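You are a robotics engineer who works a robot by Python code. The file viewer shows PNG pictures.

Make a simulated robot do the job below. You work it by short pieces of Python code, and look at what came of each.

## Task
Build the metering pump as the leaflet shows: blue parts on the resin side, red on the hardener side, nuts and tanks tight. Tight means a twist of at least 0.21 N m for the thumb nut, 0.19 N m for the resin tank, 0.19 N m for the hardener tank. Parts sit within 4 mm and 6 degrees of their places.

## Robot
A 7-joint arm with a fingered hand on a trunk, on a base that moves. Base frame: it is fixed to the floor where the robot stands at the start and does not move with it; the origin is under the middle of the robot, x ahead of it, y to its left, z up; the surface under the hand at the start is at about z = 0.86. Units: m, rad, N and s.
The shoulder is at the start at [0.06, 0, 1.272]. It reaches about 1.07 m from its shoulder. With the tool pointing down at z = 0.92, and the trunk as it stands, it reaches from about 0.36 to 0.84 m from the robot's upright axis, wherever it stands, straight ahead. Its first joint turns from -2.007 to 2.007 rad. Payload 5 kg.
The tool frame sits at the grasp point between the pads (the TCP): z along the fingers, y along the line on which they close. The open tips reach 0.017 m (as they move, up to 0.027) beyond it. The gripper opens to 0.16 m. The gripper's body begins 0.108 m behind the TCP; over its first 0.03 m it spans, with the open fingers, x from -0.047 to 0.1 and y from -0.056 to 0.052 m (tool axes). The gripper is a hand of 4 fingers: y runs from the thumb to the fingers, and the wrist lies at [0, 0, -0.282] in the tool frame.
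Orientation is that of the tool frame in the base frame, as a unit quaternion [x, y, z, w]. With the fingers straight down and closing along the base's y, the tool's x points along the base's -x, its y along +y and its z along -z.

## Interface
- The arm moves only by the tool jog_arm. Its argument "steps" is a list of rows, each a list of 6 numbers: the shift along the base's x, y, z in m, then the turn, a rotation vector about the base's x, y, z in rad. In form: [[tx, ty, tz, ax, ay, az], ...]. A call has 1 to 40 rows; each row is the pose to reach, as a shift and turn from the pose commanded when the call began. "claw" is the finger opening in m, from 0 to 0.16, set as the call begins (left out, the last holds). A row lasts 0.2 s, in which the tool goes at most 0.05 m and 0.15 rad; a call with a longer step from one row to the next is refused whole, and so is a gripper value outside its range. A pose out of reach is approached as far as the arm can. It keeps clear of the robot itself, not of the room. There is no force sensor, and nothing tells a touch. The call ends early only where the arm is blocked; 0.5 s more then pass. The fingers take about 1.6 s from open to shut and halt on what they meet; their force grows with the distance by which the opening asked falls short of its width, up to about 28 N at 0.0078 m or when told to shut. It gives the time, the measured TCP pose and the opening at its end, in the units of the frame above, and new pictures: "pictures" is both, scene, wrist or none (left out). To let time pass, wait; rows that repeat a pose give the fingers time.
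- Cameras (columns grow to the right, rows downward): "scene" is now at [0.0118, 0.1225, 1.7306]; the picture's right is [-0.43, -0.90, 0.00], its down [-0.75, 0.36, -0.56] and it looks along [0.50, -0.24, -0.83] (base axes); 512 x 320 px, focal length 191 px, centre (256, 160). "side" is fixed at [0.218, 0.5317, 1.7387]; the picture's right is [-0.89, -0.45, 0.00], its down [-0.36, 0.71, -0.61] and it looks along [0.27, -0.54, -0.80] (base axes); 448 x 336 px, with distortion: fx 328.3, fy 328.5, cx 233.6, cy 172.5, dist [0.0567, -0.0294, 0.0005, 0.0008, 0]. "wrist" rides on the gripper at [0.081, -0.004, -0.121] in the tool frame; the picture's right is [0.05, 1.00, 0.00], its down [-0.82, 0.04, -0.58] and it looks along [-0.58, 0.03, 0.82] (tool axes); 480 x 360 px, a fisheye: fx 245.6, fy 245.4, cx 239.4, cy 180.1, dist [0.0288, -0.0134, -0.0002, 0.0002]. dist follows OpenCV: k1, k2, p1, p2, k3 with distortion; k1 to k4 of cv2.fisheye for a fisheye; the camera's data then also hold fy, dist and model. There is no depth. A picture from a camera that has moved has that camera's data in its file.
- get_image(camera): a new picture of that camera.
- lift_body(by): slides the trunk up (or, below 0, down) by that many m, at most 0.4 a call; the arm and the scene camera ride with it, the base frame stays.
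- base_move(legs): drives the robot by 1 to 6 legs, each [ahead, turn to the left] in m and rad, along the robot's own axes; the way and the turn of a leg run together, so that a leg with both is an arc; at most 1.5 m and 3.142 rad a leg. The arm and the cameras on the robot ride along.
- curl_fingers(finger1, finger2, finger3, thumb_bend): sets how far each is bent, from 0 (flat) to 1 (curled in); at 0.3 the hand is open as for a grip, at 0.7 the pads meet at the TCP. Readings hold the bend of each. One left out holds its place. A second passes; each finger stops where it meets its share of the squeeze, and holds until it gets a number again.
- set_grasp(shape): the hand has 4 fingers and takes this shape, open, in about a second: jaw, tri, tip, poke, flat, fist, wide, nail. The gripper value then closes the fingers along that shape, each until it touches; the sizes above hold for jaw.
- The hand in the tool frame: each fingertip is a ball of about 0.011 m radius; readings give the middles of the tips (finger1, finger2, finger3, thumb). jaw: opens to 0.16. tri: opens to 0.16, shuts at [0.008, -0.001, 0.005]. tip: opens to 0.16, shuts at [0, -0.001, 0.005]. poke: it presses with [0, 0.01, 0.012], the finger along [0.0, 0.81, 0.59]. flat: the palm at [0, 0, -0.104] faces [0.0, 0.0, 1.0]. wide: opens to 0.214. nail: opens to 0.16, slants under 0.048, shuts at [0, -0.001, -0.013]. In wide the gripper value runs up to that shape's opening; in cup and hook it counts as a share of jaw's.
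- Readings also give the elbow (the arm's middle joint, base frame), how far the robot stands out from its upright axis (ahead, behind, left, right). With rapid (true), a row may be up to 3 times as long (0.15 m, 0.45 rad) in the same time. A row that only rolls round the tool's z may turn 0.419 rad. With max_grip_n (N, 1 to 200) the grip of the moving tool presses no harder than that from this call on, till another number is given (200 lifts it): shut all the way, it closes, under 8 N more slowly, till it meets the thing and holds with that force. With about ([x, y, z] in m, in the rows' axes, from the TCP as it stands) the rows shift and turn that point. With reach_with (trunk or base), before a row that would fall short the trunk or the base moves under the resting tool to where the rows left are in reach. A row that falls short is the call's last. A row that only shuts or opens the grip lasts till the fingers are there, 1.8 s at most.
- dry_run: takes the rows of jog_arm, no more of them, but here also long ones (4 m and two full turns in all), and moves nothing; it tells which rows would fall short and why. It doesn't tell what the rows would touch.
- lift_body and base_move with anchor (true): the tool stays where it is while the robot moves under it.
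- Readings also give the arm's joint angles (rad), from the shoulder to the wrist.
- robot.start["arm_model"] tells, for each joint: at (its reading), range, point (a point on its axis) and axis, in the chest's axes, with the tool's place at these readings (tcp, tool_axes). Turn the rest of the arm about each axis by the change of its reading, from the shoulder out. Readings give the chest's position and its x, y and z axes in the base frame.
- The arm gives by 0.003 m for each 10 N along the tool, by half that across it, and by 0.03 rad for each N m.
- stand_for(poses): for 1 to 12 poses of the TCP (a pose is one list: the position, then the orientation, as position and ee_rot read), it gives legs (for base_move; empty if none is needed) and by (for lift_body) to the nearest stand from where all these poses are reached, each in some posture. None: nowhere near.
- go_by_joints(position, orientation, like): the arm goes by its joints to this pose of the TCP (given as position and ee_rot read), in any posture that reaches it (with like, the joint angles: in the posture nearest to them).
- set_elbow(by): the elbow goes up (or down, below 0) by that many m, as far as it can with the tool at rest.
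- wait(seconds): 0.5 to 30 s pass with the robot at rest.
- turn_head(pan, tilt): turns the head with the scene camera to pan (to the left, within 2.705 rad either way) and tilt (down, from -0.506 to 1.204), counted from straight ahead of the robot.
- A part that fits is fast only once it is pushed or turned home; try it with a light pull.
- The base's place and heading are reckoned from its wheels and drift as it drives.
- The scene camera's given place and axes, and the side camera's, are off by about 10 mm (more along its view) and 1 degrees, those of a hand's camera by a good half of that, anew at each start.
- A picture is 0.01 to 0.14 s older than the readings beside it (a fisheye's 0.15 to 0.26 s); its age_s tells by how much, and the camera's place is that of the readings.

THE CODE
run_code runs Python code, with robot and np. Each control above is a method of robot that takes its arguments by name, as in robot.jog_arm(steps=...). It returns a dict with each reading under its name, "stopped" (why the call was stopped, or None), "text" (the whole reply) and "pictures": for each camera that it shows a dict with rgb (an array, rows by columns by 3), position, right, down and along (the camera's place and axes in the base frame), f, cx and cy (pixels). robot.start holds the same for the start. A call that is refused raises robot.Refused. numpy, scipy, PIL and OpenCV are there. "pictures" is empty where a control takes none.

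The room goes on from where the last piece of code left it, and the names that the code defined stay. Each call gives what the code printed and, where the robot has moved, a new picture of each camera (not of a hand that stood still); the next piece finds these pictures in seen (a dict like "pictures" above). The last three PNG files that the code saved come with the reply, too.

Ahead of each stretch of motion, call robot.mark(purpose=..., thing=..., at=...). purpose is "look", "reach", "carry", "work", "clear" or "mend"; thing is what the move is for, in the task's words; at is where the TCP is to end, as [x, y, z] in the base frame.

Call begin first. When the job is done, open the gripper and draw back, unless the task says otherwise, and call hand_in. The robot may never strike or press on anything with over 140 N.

Request:
begin()

```text
The code runs in /workdir/runs/start0.
clock: 0.0
position: [0.4004, -0.3277, 1.2215]
ee_rot: [0.0, 1.0, 0.0, 0.0]
width: 0.16
shape: jaw
bend: [0.3, 0.3, 0.3, 0.3]
fingertips: [[0.0301, 0.0903, 0.0066], [-0.001, 0.0904, 0.0069], [-0.0304, 0.0906, 0.007], [-0.0007, -0.0913, 0.0039]]
joint angles: [1.272, 0.194, 0.565, 1.876, -0.48, 1.3, -2.597]
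elbow: [0.1122, -0.0967, 1.6454]
trunk travel left (down, up): [-0.881, 0.109]
robot x, y, heading: [-0.0009, -0.0004, 0.0]
stands out: [0.466, 0.302, 0.345, 0.435]
chest position: [0.0001, -0.0003, 1.2726]
chest axes: [[1.0, 0.0, 0.0], [0.0, 1.0, 0.0], [0.0, 0.0, 1.0]]
head pan, tilt: [-0.443, 0.979]
at 0 s; pictures: scene, wrist, side
```

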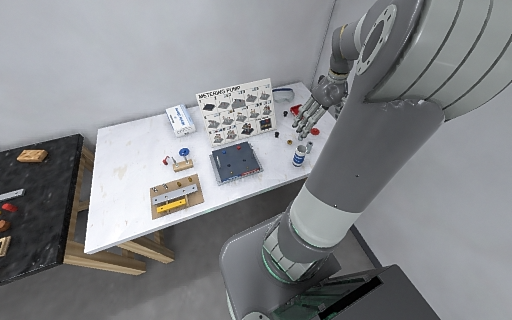

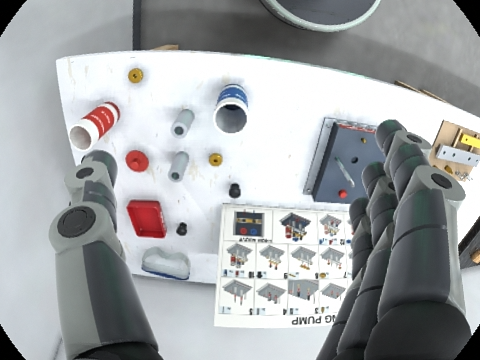

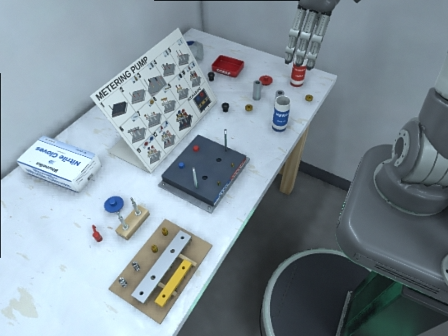

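```python
from PIL import Image
import cv2, json
print({k:v for k,v in robot.start.items() if k not in('pictures','text')})
for k,p in robot.start['pictures'].items():
    print(k,{a:(b if a!='rgb' else b.shape) for a,b in p.items()})
def crop(img,box,s,name,interp=cv2.INTER_CUBIC):
    x0,y0,x1,y1=box
    o=cv2.resize(img[y0:y1,x0:x1],None,fx=s,fy=s,interpolation=interp)
    Image.fromarray(o).save(name); return o
P=robot.start['pictures']
crop(P['wrist']['rgb'][::-1,::-1].copy(),(110,20,280,170),7,'a.png')
crop(P['side']['rgb'],(80,20,340,220),5,'b.png')
crop(P['scene']['rgb'],(140,70,340,230),6,'c.png')
```

```text
{'stopped': None, 'clock': 0.0, 'position': [0.4004, -0.3277, 1.2215], 'ee_rot': [0.0, 1.0, 0.0, 0.0], 'width': 0.16, 'shape': 'jaw', 'bend': [0.3, 0.3, 0.3, 0.3], 'fingertips': [[0.0301, 0.0903, 0.0066], [-0.001, 0.0904, 0.0069], [-0.0304, 0.0906, 0.007], [-0.0007, -0.0913, 0.0039]], 'joint angles': [1.272, 0.194, 0.565, 1.876, -0.48, 1.3, -2.597], 'elbow': [0.1122, -0.0967, 1.6454], 'trunk travel left (down, up)': [-0.881, 0.109], 'robot x, y, heading': [-0.0009, -0.0004, 0.0], 'stands out': [0.466, 0.302, 0.345, 0.435], 'chest position': [0.0001, -0.0003, 1.2726], 'chest axes': [[1.0, 0.0, 0.0], [0.0, 1.0, 0.0], [0.0, 0.0, 1.0]], 'head pan, tilt': [-0.443, 0.979], 'arm_model': {'at': [1.27217, 0.19356, 0.56531, 1.87675, -0.47962, 1.30062, -2.59688], 'range': [[-1.95477, 1.95477], [-0.31416, 2.70526], [-2.56563, 2.56563], [0.03491, 2.56563], [-2.86234, 2.86234], [-2.86234, 2.86234], [-3.00197, 3.00197]], 'point': [[0.06, 0.0, -0.0999], [0.06, 0.0, 0.0001], [0.0665, -0.0213, 0.114], [0.1117, -0.0962, 0.3733], [0.2114, -0.1798, 0.3517], [0.3995, -0.3267, 0.2313], [0.3995, -0.3267, 0.1613]], 'axis': [[0.0, 0.0, -1.0], [0.9558, 0.2941, 0.0], [0.0566, -0.1839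, 0.9813], [0.6524, 0.7508, 0.1031], [0.7036, -0.5496, -0.4504], [0.7407, 0.4483, -0.5004], [-0.0003, -0.0002, -1.0]], 'slides': [False, False, False, False, False, False, False], 'tcp': [0.3994, -0.3268, -0.0504], 'tool_axes': [[-1.0, 0.0004, 0.0003], [0.0004, 1.0, -0.0002], [-0.0003, -0.0002, -1.0]]}}
scene {'position': array([0.0118, 0.1225, 1.7306]), 'right': array([-0.4287, -0.9034,  0.    ]), 'down': array([-0.7501,  0.3559, -0.5574]), 'along': array([ 0.5036, -0.239 , -0.8302]), 'f': 191.0, 'cx': 256.0, 'cy': 160.0, 'age_s': 0.025, 'rgb': (320, 512, 3)}
wrist {'position': array([ 0.3181, -0.3304,  1.3429]), 'right': array([-0.0507,  0.9987, -0.    ]), 'down': array([0.816 , 0.0414, 0.5766]), 'along': array([ 0.5759,  0.0292, -0.817 ]), 'f': 245.6, 'cx': 239.4, 'cy': 180.1, 'fy': 245.4, 'dist': array([ 0.0288, -0.0134, -0.0002,  0.0002]), 'model': 'fisheye', 'age_s': 0.178, 'rgb': (360, 480, 3)}
side {'position': array([0.218 , 0.5317, 1.7387]), 'right': array([-0.8924, -0.4513,  0.    ]), 'down': array([-0.359 ,  0.7097, -0.6062]), 'along': array([ 0.2736, -0.5409, -0.7953]), 'f': 328.3, 'cx': 233.6, 'cy': 172.5, 'fy': 328.5, 'dist': array([ 0.0567, -0.0294,  0.0005,  0.0008,  0.    ]), 'model': 'radial', 'age_s': 0.039, 'rgb': (336, 448, 3)}
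at 0 s; pictures: a.png, b.png, c.png
```

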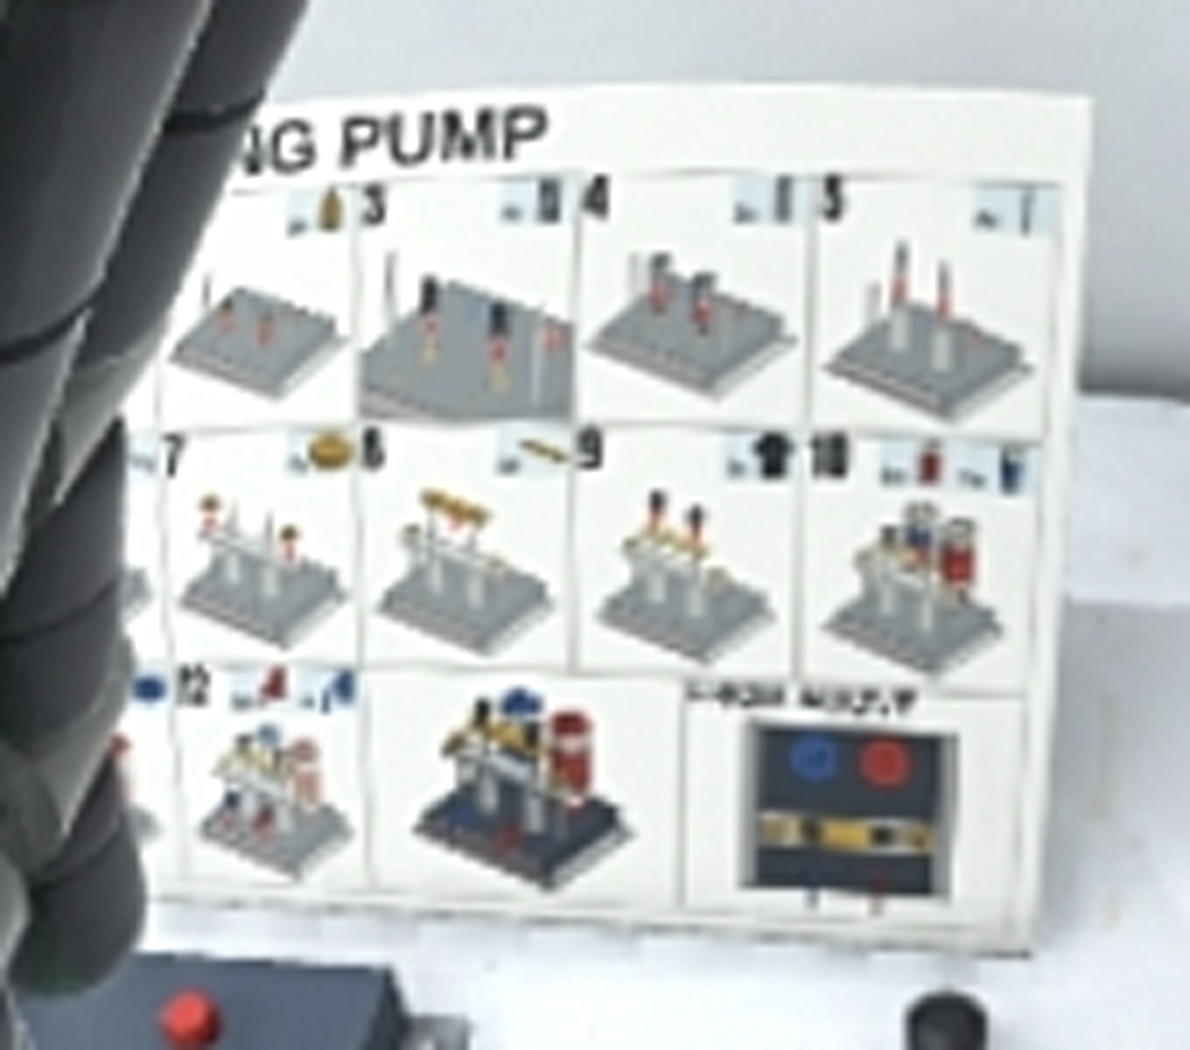

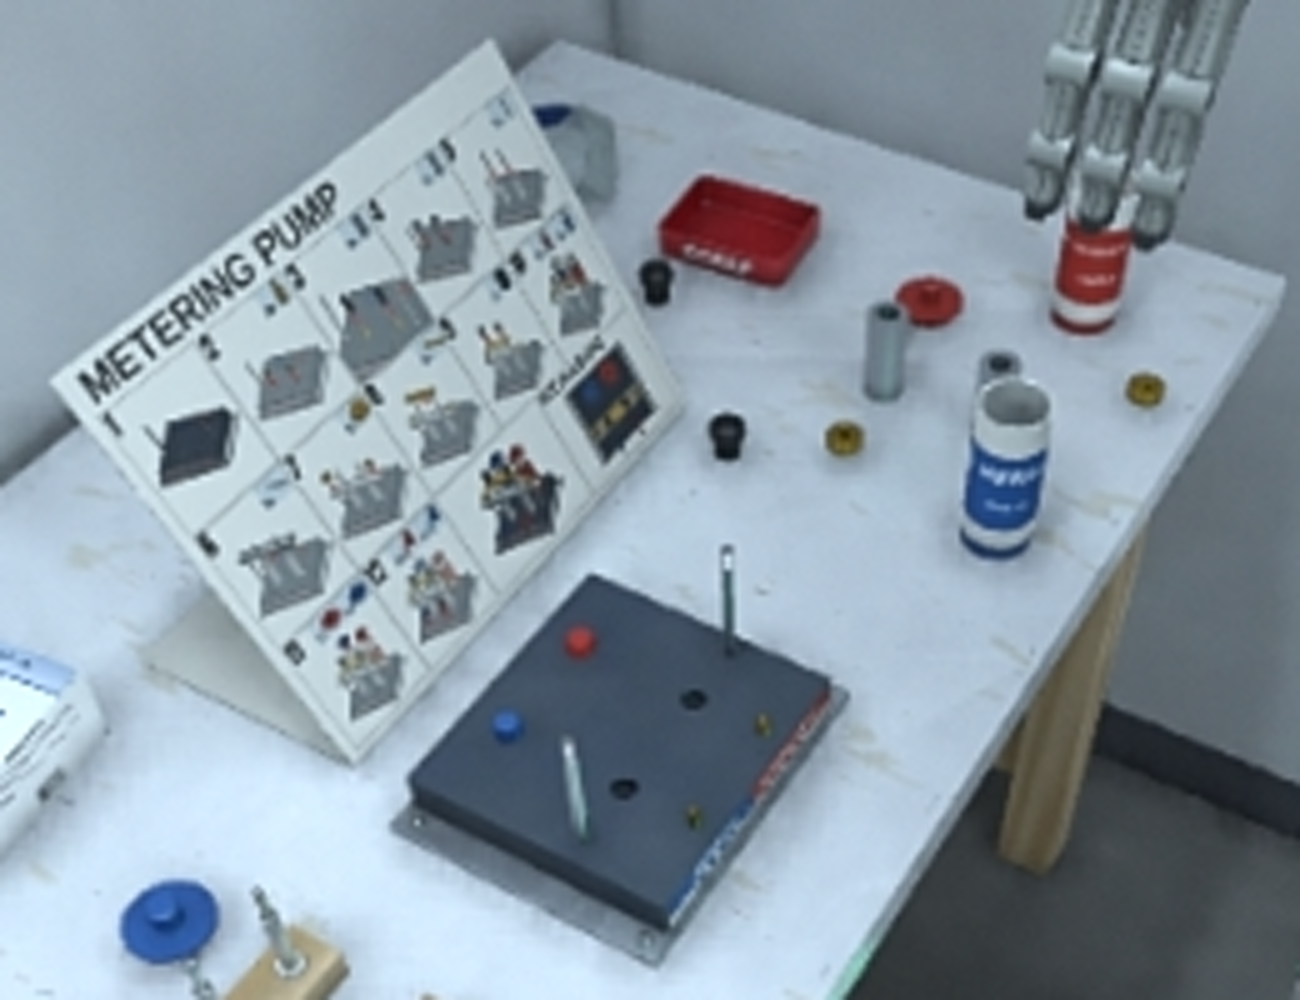

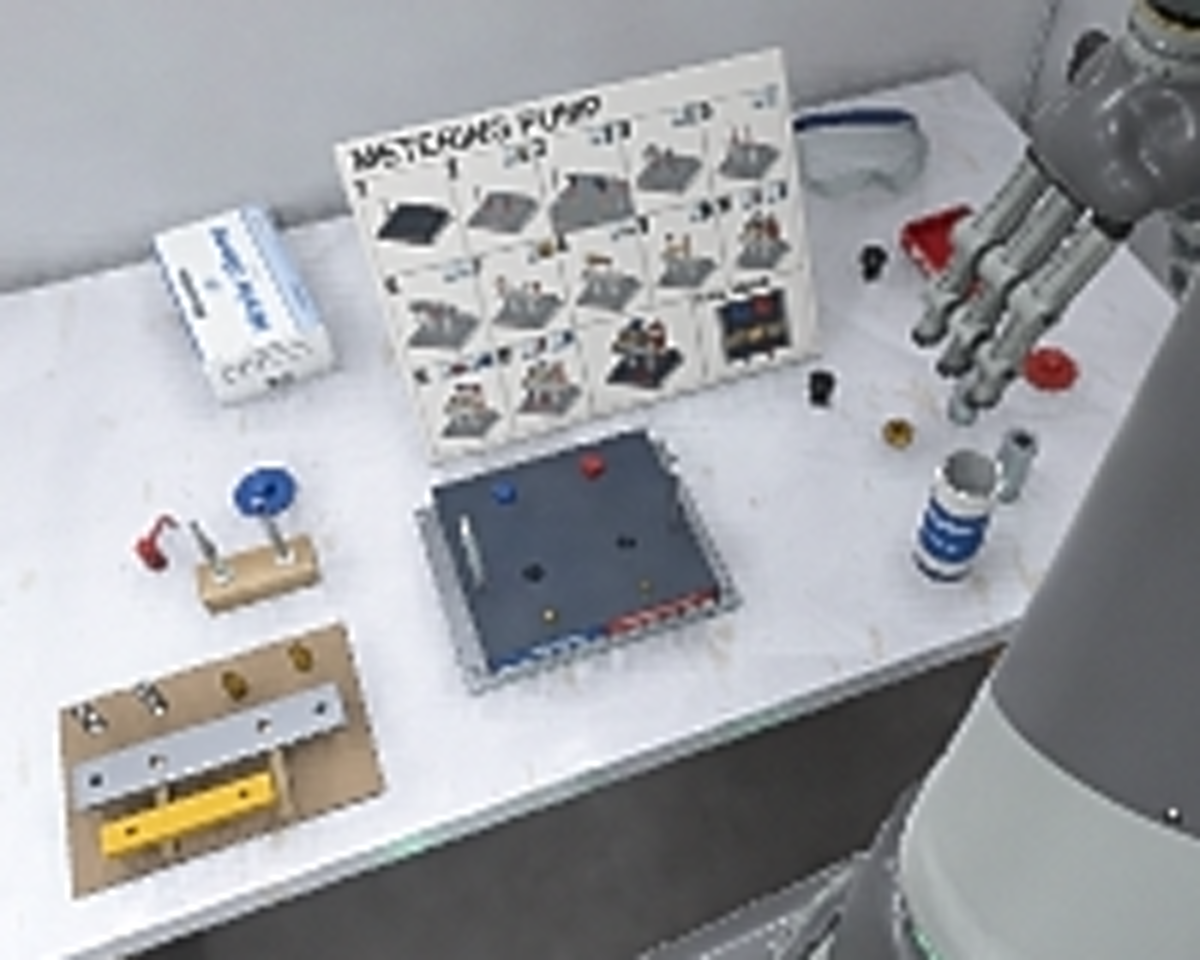

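```python
crop(P['side']['rgb'],(70,170,240,335),7,'a.png')
crop(P['wrist']['rgb'],(50,50,270,290),5,'b.png')
crop(P['wrist']['rgb'],(290,80,480,230),6,'c.png')
```

```text
at 0 s; pictures: a.png, b.png, c.png
```

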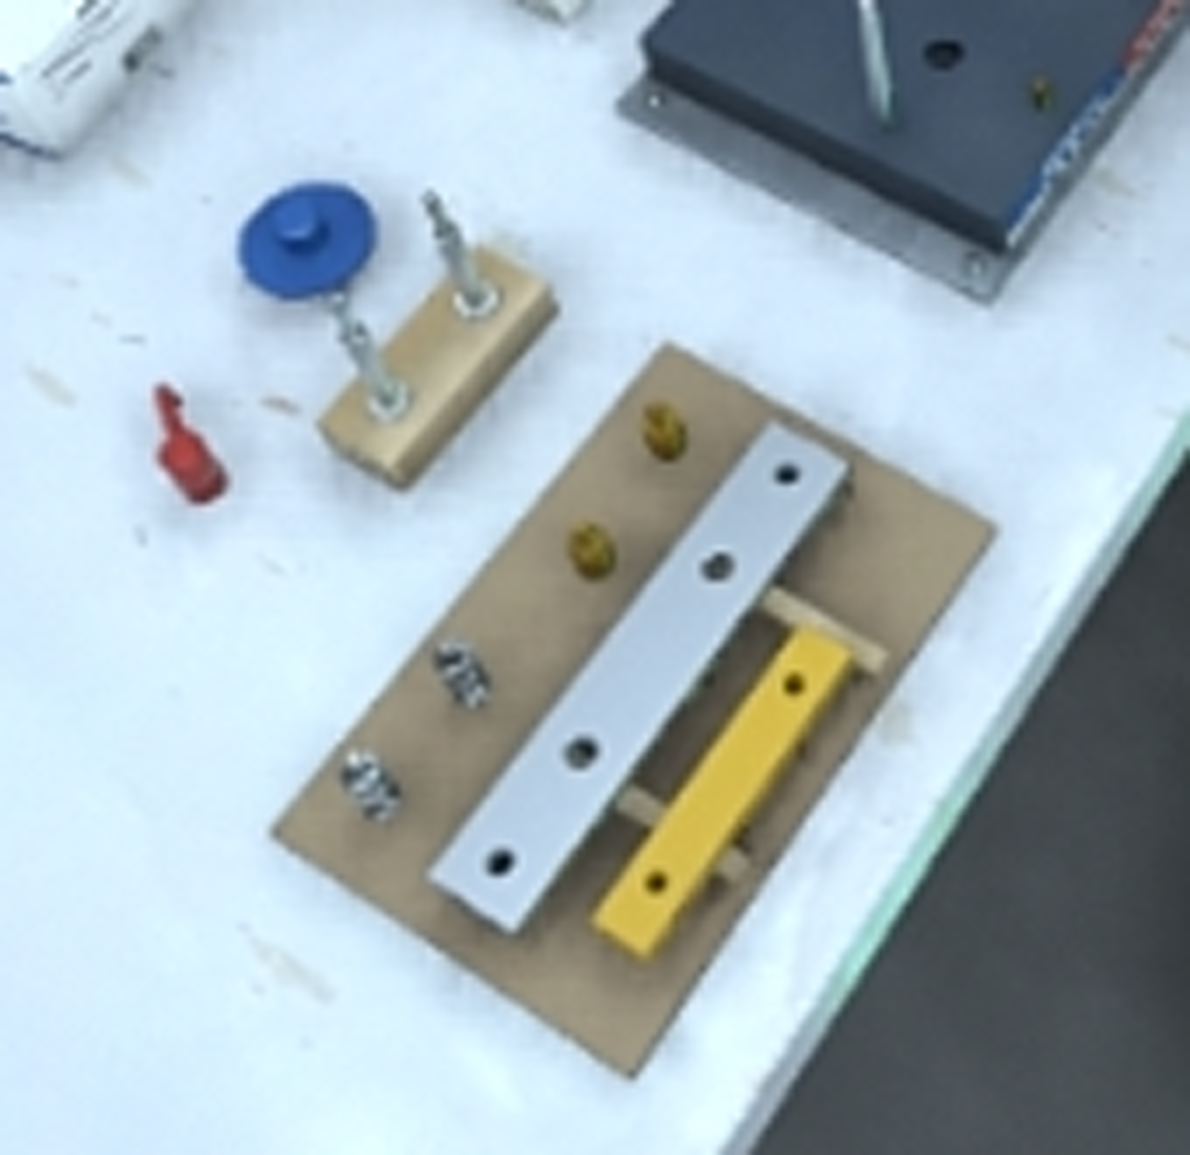

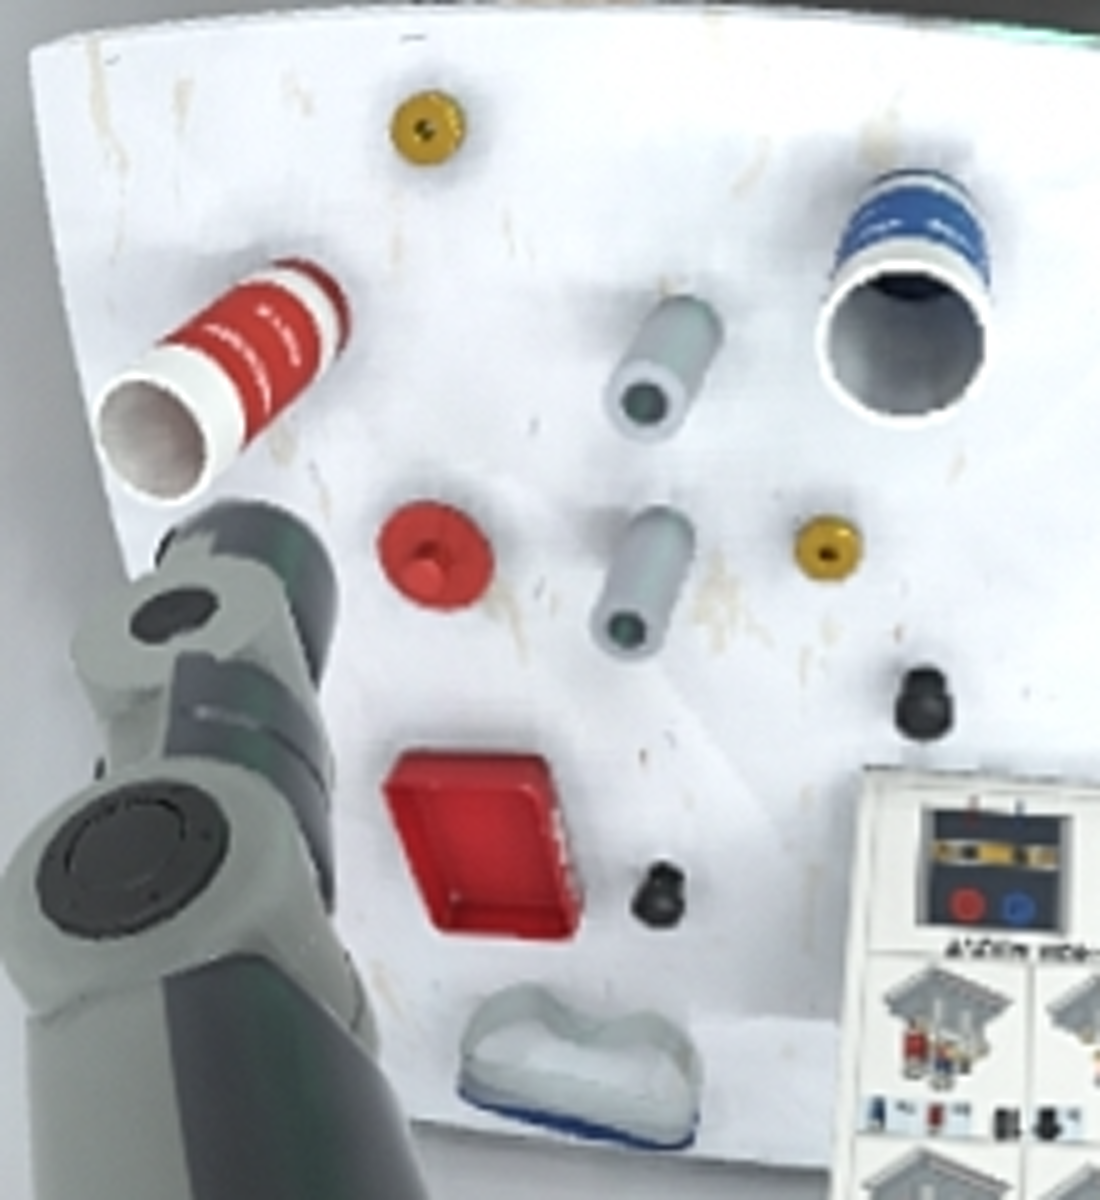

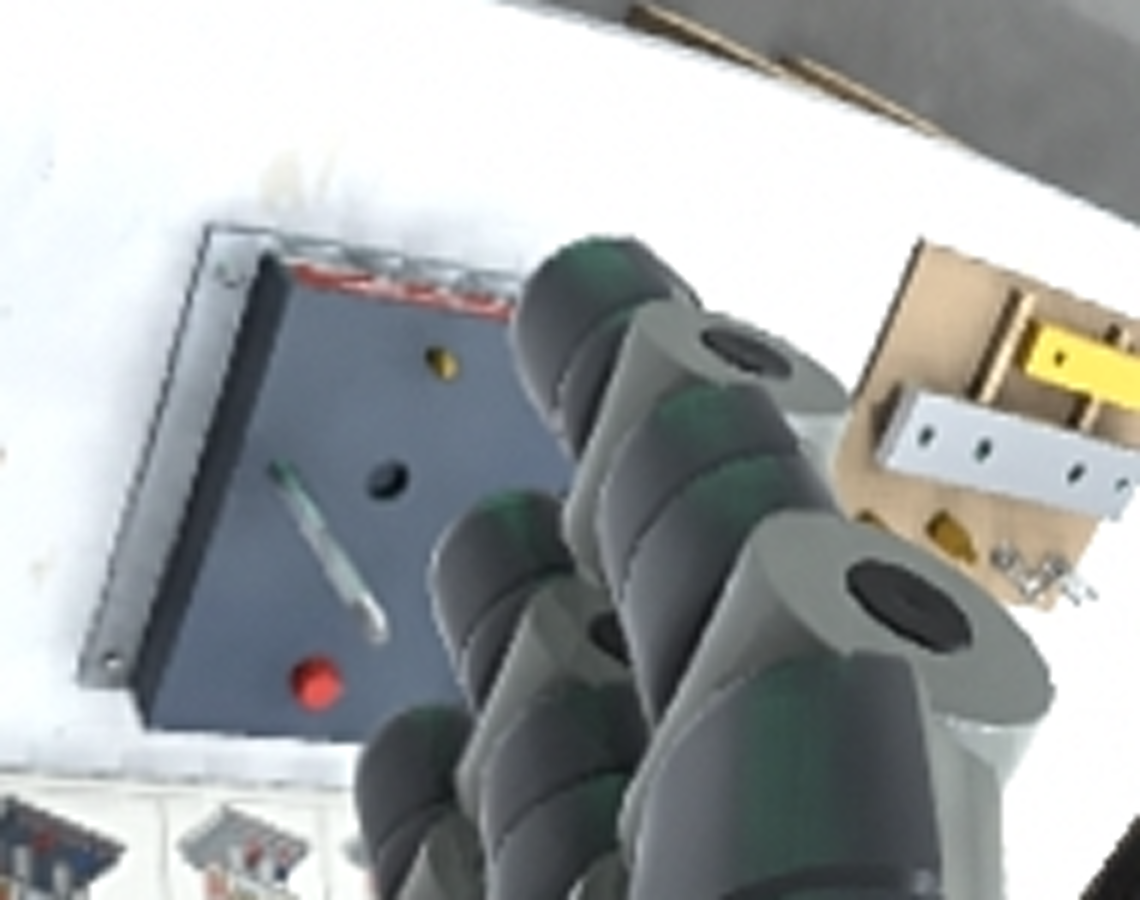

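```python
crop(P['scene']['rgb'],(0,90,210,300),6,'a.png')
crop(P['side']['rgb'],(0,0,448,336),3,'b.png')
crop(P['scene']['rgb'],(250,60,350,190),9,'c.png')
```

```text
at 0 s; pictures: a.png, b.png, c.png
```

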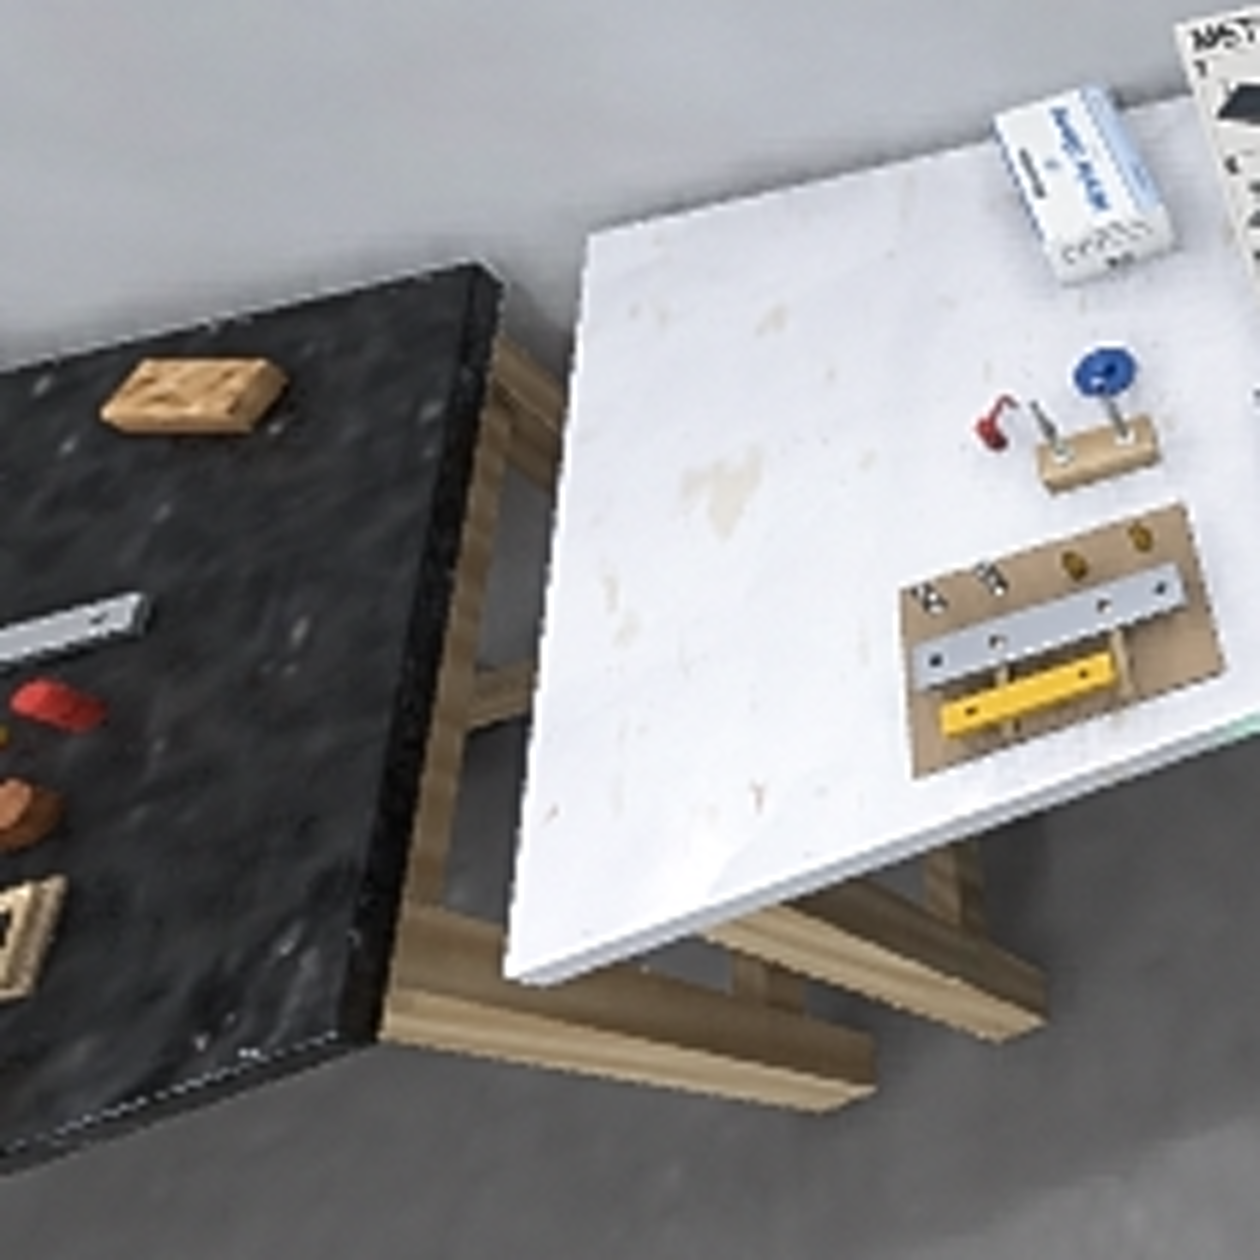

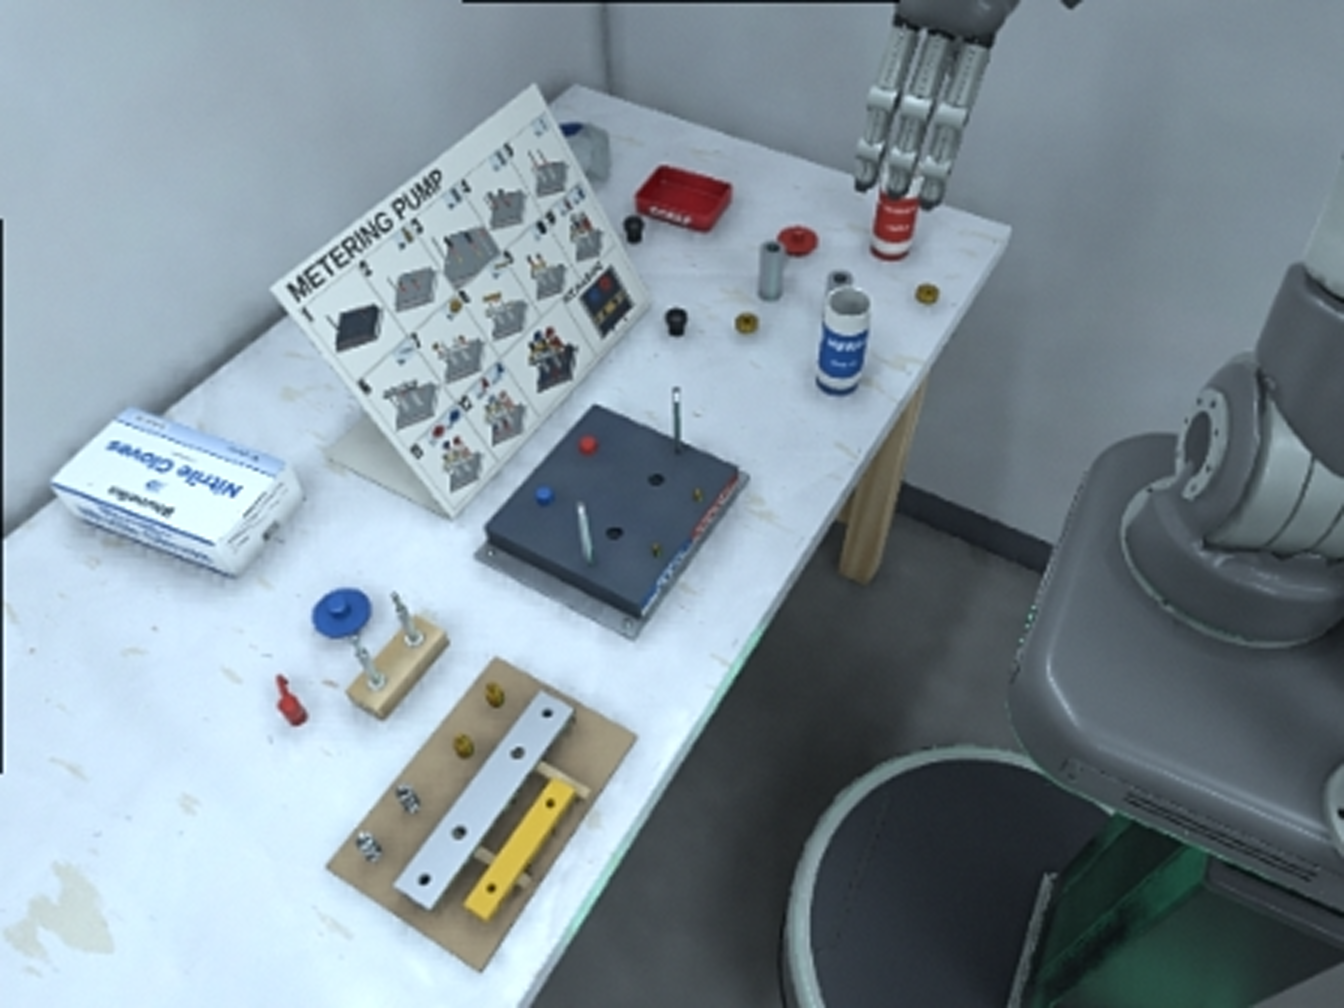

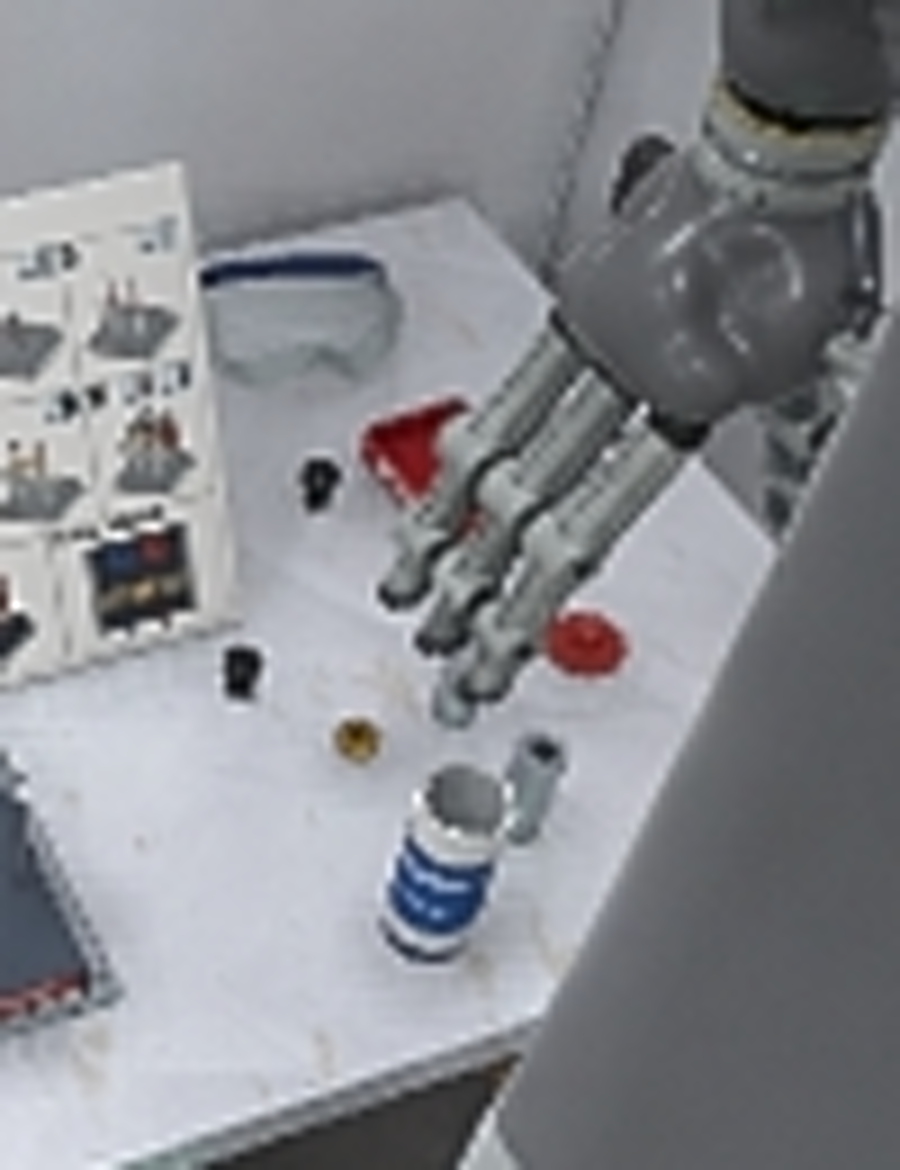

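```python
lib = r'''
import numpy as np, cv2
from PIL import Image, ImageDraw
from scipy.spatial.transform import Rotation as Rot
from scipy.optimize import least_squares
class Cam:
    def __init__(s,p,pos=None,R=None):
        s.p=p; s.rgb=p['rgb']; s.pos=np.array(p['position'],float) if pos is None else np.array(pos,float)
        if R is None:
            R=np.stack([p['right'],p['down'],p['along']],1).astype(float)
            u,_,vt=np.linalg.svd(R); R=u@vt
        s.R=R
        s.fx=p['f']; s.fy=p.get('fy',p['f']); s.cx=p['cx']; s.cy=p['cy']; s.model=p.get('model','pin'); s.dist=np.array(p.get('dist',[0]*5),float)
    def moved(s,d):
        return Cam(s.p,s.pos+s.R@np.array(d[:3]),s.R@Rot.from_rotvec(d[3:6]).as_matrix())
    def proj(s,X):
        X=np.asarray(X,float); sh=X.shape[:-1]; c=(X.reshape(-1,3)-s.pos)@s.R
        if s.model=='fisheye':
            r=np.hypot(c[:,0],c[:,1])+1e-12; th=np.arctan2(r,c[:,2]); k=s.dist
            td=th*(1+k[0]*th**2+k[1]*th**4+k[2]*th**6+k[3]*th**8)
            x=c[:,0]/r*td; y=c[:,1]/r*td
        else:
            x=c[:,0]/c[:,2]; y=c[:,1]/c[:,2]
            if s.model=='radial':
                k1,k2,p1,p2,k3=s.dist; r2=x*x+y*y; f=1+k1*r2+k2*r2**2+k3*r2**3
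                x,y=x*f+2*p1*x*y+p2*(r2+2*x*x), y*f+p1*(r2+2*y*y)+2*p2*x*y
        return np.stack([s.fx*x+s.cx,s.fy*y+s.cy],1).reshape(sh+(2,))
    def ray(s,uv):
        uv=np.asarray(uv,float); sh=uv.shape[:-1]; uv=uv.reshape(-1,2)
        x=(uv[:,0]-s.cx)/s.fx; y=(uv[:,1]-s.cy)/s.fy
        if s.model=='fisheye':
            td=np.hypot(x,y)+1e-12; th=td.copy(); k=s.dist
            for i in range(12): th=td/(1+k[0]*th**2+k[1]*th**4+k[2]*th**6+k[3]*th**8)
            d=np.stack([x/td*np.sin(th),y/td*np.sin(th),np.cos(th)],1)
        else:
            if s.model=='radial':
                k1,k2,p1,p2,k3=s.dist; x0,y0=x.copy(),y.copy()
                for i in range(12):
                    r2=x*x+y*y; f=1+k1*r2+k2*r2**2+k3*r2**3
                    x,y=(x0-2*p1*x*y-p2*(r2+2*x*x))/f,(y0-p1*(r2+2*y*y)-2*p2*x*y)/f
            d=np.stack([x,y,np.ones_like(x)],1); d/=np.linalg.norm(d,axis=1)[:,None]
        return (d@s.R.T).reshape(sh+(3,))
    def atz(s,uv,z):
        d=s.ray(uv); t=(z-s.pos[2])/d[...,2]; return s.pos+d*np.asarray(t)[...,None]
def tri(obs):
    A=np.zeros((3,3)); b=np.zeros(3)
    for c,uv in obs:
        d=c.ray(uv); M=np.eye(3)-np.outer(d,d); A+=M; b+=M@c.pos
    X=np.linalg.solve(A,b)
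    X=least_squares(lambda X:np.concatenate([c.proj(X)-np.array(uv) for c,uv in obs]),X).x
    return X,[np.round(c.proj(X)-np.array(uv),1).tolist() for c,uv in obs]
def zoom(img,box,s=None,name=None,pts=(),lines=(),step=None,gamma=1.0,interp=cv2.INTER_CUBIC,size=1000):
    # pixel coordinates: the middle of pixel (i,j) is at (i,j)
    if isinstance(img,Cam): img=img.rgb
    x0,y0,x1,y1=[int(round(v)) for v in box]; H,W=img.shape[:2]
    x0=max(x0,0);y0=max(y0,0);x1=min(x1,W);y1=min(y1,H)
    if s is None: s=max(1,int(size/max(x1-x0,y1-y0)))
    o=img[y0:y1,x0:x1]
    if gamma!=1: o=(255*(o/255.)**gamma).astype(np.uint8)
    o=cv2.resize(o,None,fx=s,fy=s,interpolation=interp)
    im=Image.fromarray(o); d=ImageDraw.Draw(im)
    T=lambda u,v:((u-x0+.5)*s-.5,(v-y0+.5)*s-.5)
    if step is None: step=5 if s>=10 else 10 if s>=4 else 20
    if step:
        for u in range((x0+step-1)//step*step,x1,step):
            X=T(u,0)[0]; d.line([(X,0),(X,8)],fill=(255,0,255)); d.text((X+2,8),str(u),fill=(255,0,255))
        for v in range((y0+step-1)//step*step,y1,step):
            Y=T(0,v)[1]; d.line([(0,Y),(8,Y)],fill=(255,0,255)); d.text((10,Y-5),str(v),fill=(255,0,255))
        for u in range((x0+step-1)//step*step,x1,step):
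            for v in range((y0+step-1)//step*step,y1,step):
                X,Y=T(u,v); d.ellipse([X-1,Y-1,X+1,Y+1],fill=(255,0,255))
    for p in pts:
        X,Y=T(*p[:2]); d.line([(X-5,Y),(X+5,Y)],fill=(0,255,0)); d.line([(X,Y-5),(X,Y+5)],fill=(0,255,0))
    for L in lines:
        col=(0,255,0)
        if isinstance(L,tuple): L,col=L
        d.line([T(*p) for p in L],fill=col)
    if name: im.save(name)
    return im
def topview(c,z,box,res=0.0005,name=None,step=0.05):
    xa,xb,ya,yb=box
    xs=np.arange(xb,xa,-res); ys=np.arange(yb,ya,-res)
    X=np.stack(list(np.meshgrid(xs,ys,indexing='ij'))+[np.full((len(xs),len(ys)),z)],-1)
    uv=c.proj(X).astype(np.float32); o=cv2.remap(c.rgb,uv[...,0],uv[...,1],cv2.INTER_CUBIC)
    im=Image.fromarray(o); d=ImageDraw.Draw(im)
    if step:
        gx=np.arange(np.ceil(xa/step),np.floor(xb/step)+1)*step; gy=np.arange(np.ceil(ya/step),np.floor(yb/step)+1)*step
        for x in gx: d.text((2,(xb-x)/res-5),'%.3f'%x,fill=(255,0,255))
        for y in gy: d.text(((yb-y)/res-12,2),'%.3f'%y,fill=(255,0,255))
        for x in gx:
            for y in gy:
                u,v=(yb-y)/res,(xb-x)/res; d.ellipse([u-1,v-1,u+1,v+1],fill=(255,0,255))
    if name: im.save(name)
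    return im
def hcat(ims,name=None):
    W=sum(i.width for i in ims); H=max(i.height for i in ims); o=Image.new('RGB',(W,H)); x=0
    for i in ims: o.paste(i,(x,0)); x+=i.width
    if name:o.save(name)
    return o
def vcat(ims,name=None):
    W=max(i.width for i in ims); H=sum(i.height for i in ims); o=Image.new('RGB',(W,H)); y=0
    for i in ims: o.paste(i,(0,y)); y+=i.height
    if name:o.save(name)
    return o
def circ(c,r,n=48,R=None):
    a=np.linspace(0,2*np.pi,n+1); p=np.stack([r*np.cos(a),r*np.sin(a),0*a],1)
    if R is not None: p=p@R.T
    return p+np.asarray(c,float)
'''
open('lib.py','w').write(lib); exec(lib)
np.set_printoptions(precision=4,suppress=True,linewidth=150)
C0={k:Cam(v) for k,v in P.items()}
topview(C0['side'],0.86,(0.3,1.0,-0.65,0.65),0.001,'a.png')
topview(C0['scene'],0.86,(0.3,1.0,-0.65,0.65),0.001,'b.png')
topview(C0['wrist'],0.86,(0.3,1.0,-0.65,0.65),0.001,'c.png')
```

```text
at 0 s; pictures: a.png, b.png, c.png
```

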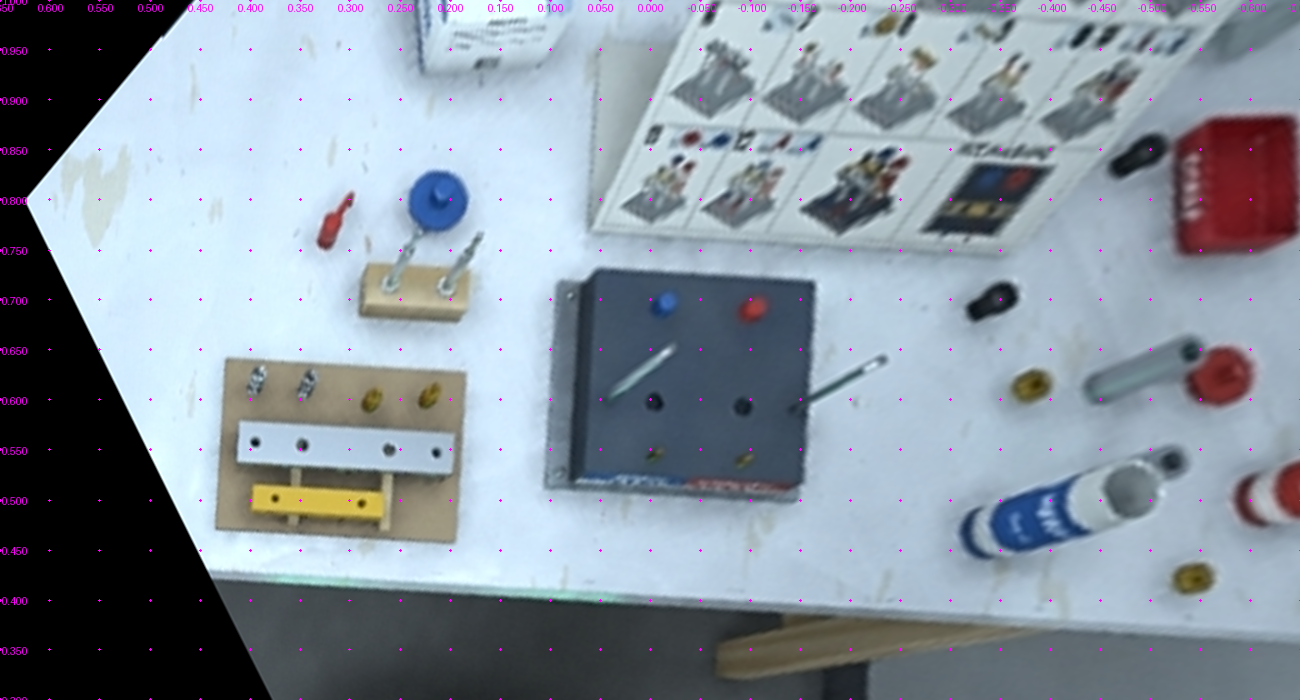

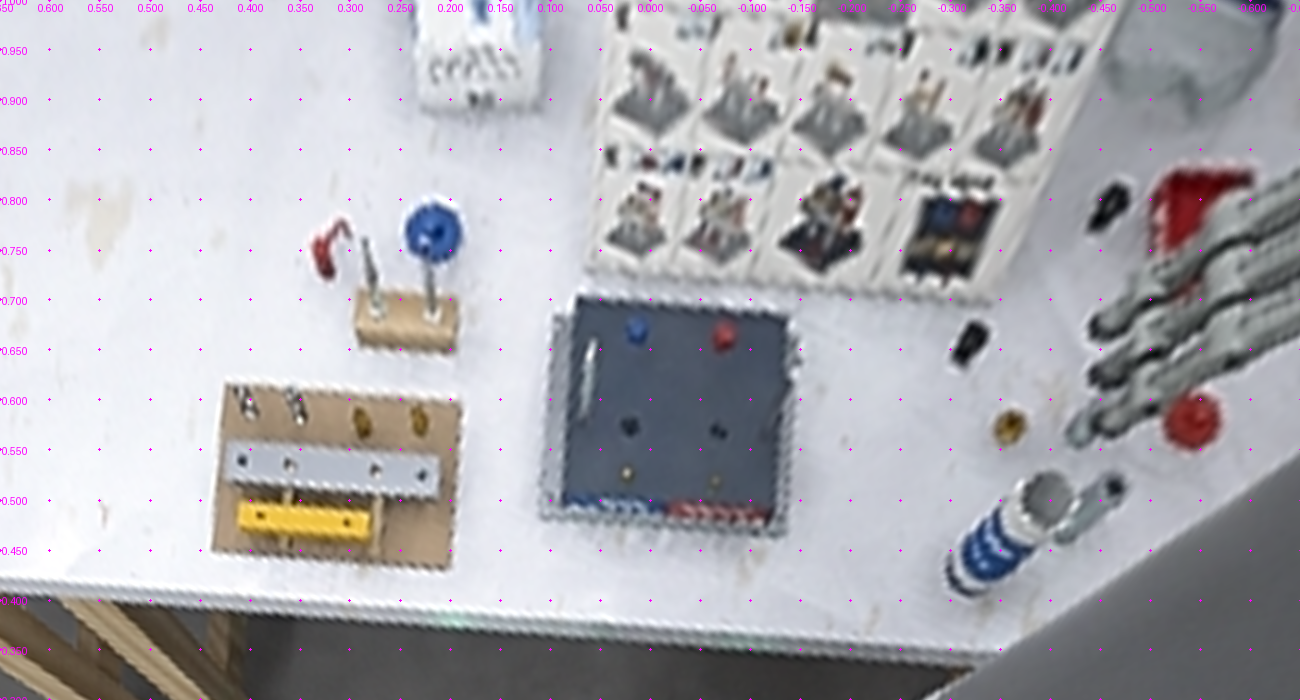

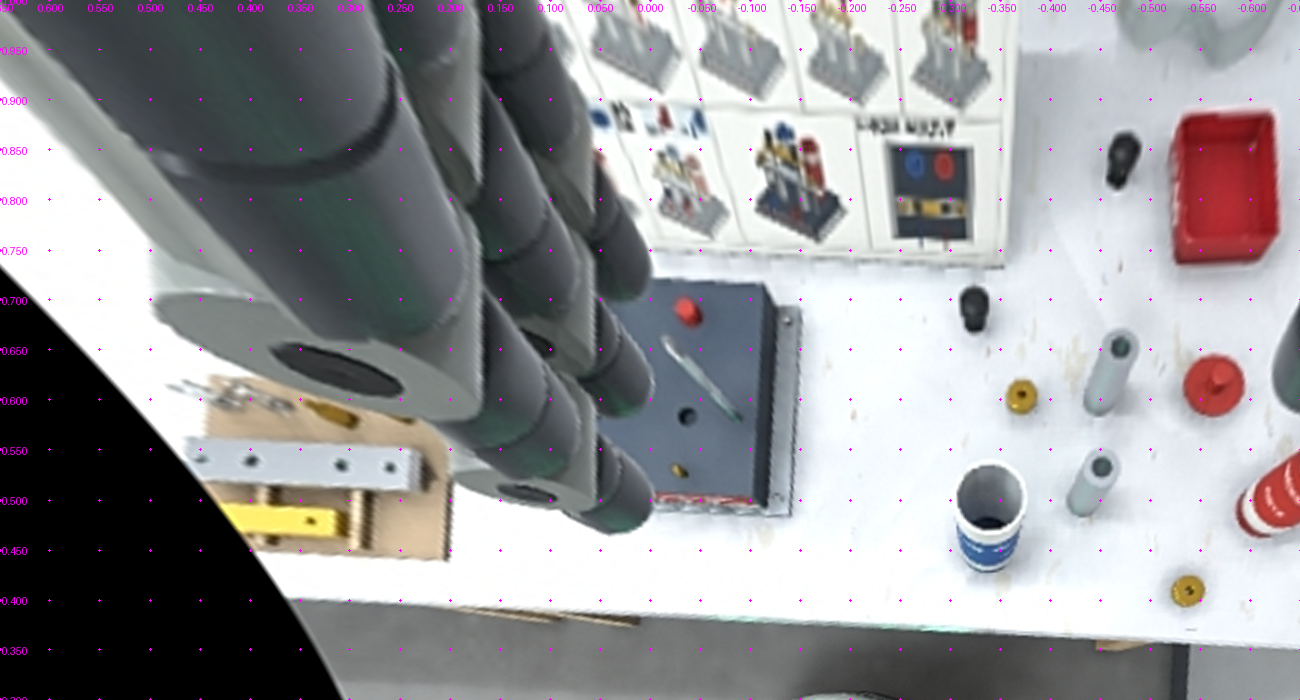

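```python
lib2 = r'''
from scipy.spatial.transform import Slerp
R0=Rot.from_quat([0,1,0,0])
def ori(yaw=0,tilt=0,roll=0):
    # yaw about base z (deg, + = counter-clockwise), tilt about the tool's y (+ = fingers point away from the camera side), roll about tool x
    return Rot.from_euler('z',yaw,degrees=True)*R0*Rot.from_euler('y',-tilt,degrees=True)*Rot.from_euler('x',roll,degrees=True)
class St: pass
def note_reading(r):
    S.r=r; S.p=np.array(r['position']); S.R=Rot.from_quat(r['ee_rot'])
def snap(name,r=None,cams=('wrist','side','scene')):
    d={}
    for k in cams:
        d[k]=robot.get_image(camera=k)['pictures'][k]
    V[name]=dict(pics=d,p=S.p.copy(),R=S.R,r={k:v for k,v in S.r.items() if k not in('pictures','text')},cp=S.cp.copy(),cR=S.cR)
    return V[name]
def show(r=None):
    r=r or S.r
    e=(S.R*S.cR.inv()).as_rotvec()
    print('t=%.1f'%r['clock'],'stop',r['stopped'],'p',S.p,'err mm',np.round((S.p-S.cp)*1000,1),'rot err mrad',np.round(e*1000,1),'w',r['width'],'bend',r['bend'])
    print('   tips',r['fingertips'],'J',r['joint angles'],'chest',r['chest position'])
def plan(wps,v=0.035,w=0.12,blend=0.03,ease=True):
    # wps: list of (pos,Rot or None); returns dense absolute poses, rounded corners, eased ends
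    Ps=[S.cp.copy()]; Rs=[S.cR]
    for p,R in wps:
        Ps.append(Ps[-1] if p is None else np.array(p,float)); Rs.append(Rs[-1] if R is None else R)
    seg=[]; 
    for i in range(len(Ps)-1):
        dr=(Rs[i+1]*Rs[i].inv()).as_rotvec(); seg.append((max(np.linalg.norm(Ps[i+1]-Ps[i])/v,np.linalg.norm(dr)/w,1e-6),dr))
    T=np.concatenate([[0],np.cumsum([s[0] for s in seg])]); L=T[-1]
    def at(t):
        t=min(max(t,0),L); i=min(np.searchsorted(T,t,side='right')-1,len(seg)-1); f=(t-T[i])/seg[i][0]
        return Ps[i]+(Ps[i+1]-Ps[i])*f, Rot.from_rotvec(seg[i][1]*f)*Rs[i]
    b=blend/v
    def sm(t):
        h=min(b,t,L-t)
        if h<1e-6 or len(seg)==1: return at(t)
        a=[at(t+h*k) for k in np.linspace(-1,1,7)]
        return np.mean([x[0] for x in a],0), Rot.concatenate([x[1] for x in a]).mean()
    if ease and L>1.5:
        ramp=min(2.0,L*0.9); n=int(np.ceil(L+ramp)); tt=np.arange(1,n+1)/n*(L+ramp)
        f=lambda t:(t*t/(2*ramp) if t<ramp else t-ramp/2 if t<L else L-(L+ramp-t)**2/(2*ramp))
        ts=[f(t) for t in tt]
    else:
        n=max(1,int(np.ceil(L-1e-6))); ts=list(np.arange(1,n+1)/n*L)
    return [sm(t) for t in ts]
def rows_of(poses):
    return [list(map(float,np.concatenate([p-S.cp,(R*S.cR.inv()).as_rotvec()]))) for p,R in poses]
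def run(poses,quiet=False,**kw):
    while poses:
        k=len(poses[:40])
        ch=poses[:k]; poses=poses[k:]
        r=robot.jog_arm(steps=rows_of(ch),**kw); note_reading(r)
        S.cp,S.cR=np.array(ch[-1][0]),ch[-1][1]
        if r['stopped']:
            print('STOPPED',r['stopped']); print(r['text']); S.cp,S.cR=S.p.copy(),S.R; break
    if not quiet: show()
    return r
def go(*wps,v=0.035,w=0.12,blend=0.03,ease=True,**kw):
    return run(plan(list(wps),v,w,blend,ease),**kw)
def dry(*wps):
    r=robot.dry_run(steps=rows_of([(np.array(p,float),R) for p,R in wps])); print(r['text'])
def grip(wd,n=None,**kw):
    if n: kw['max_grip_n']=n
    return run([(S.cp,S.cR)],claw=wd,**kw)
def mark(purpose,thing,at): robot.mark(purpose=purpose,thing=thing,at=[float(x) for x in at])
def shape(s):
    r=robot.set_grasp(shape=s); note_reading(r); show(); return r
'''
open('lib2.py','w').write(lib2); exec(lib2)
S=St(); V={}
note_reading(robot.start); S.cp=np.array([0.4,-0.3273,1.222]); S.cR=R0
V['start']=dict(pics=P,p=S.p.copy(),R=S.R,r={k:v for k,v in robot.start.items() if k not in('pictures','text')},cp=S.cp.copy(),cR=S.cR)
print(ori(0,20).apply([0,0,1]),ori(-90).apply([1,0,0]))
dry(([0.68,-0.22,1.09],ori()),([0.60,-0.03,1.06],ori()),([0.58,0.22,1.0],ori()))
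mark('look','leaflet',[0.68,-0.22,1.09])
go(([0.68,-0.22,1.09],ori()))
v=snap('l1')
zoom(v['pics']['wrist']['rgb'][::-1,::-1].copy(),(100,0,400,270),4,'a.png',step=0)
```

```text
[ 0.342   0.     -0.9397] [-0.  1.  0.]
every row is in reach
fingertips at the last pose, as now bent (base frame): [[0.549, 0.31, 0.993], [0.579, 0.31, 0.993], [0.609, 0.31, 0.993], [0.579, 0.128, 0.996]]
t=2.8 stop None p [ 0.6798 -0.2207  1.088 ] err mm [-0.2 -0.7 -2. ] rot err mrad [2. 4. 0.] w 0.16 bend [0.3, 0.3, 0.3, 0.3]
   tips [[0.031, 0.0901, 0.0066], [-0.0007, 0.0897, 0.0059], [-0.0301, 0.0893, 0.0066], [-0.0007, -0.0913, 0.0039]] J [0.639, 0.81, 0.49, 1.319, -0.757, 1.309, -2.04] chest [0.0003, -0.0004, 1.2726]
at 3 s; pictures: scene, wrist, side, a.png
```

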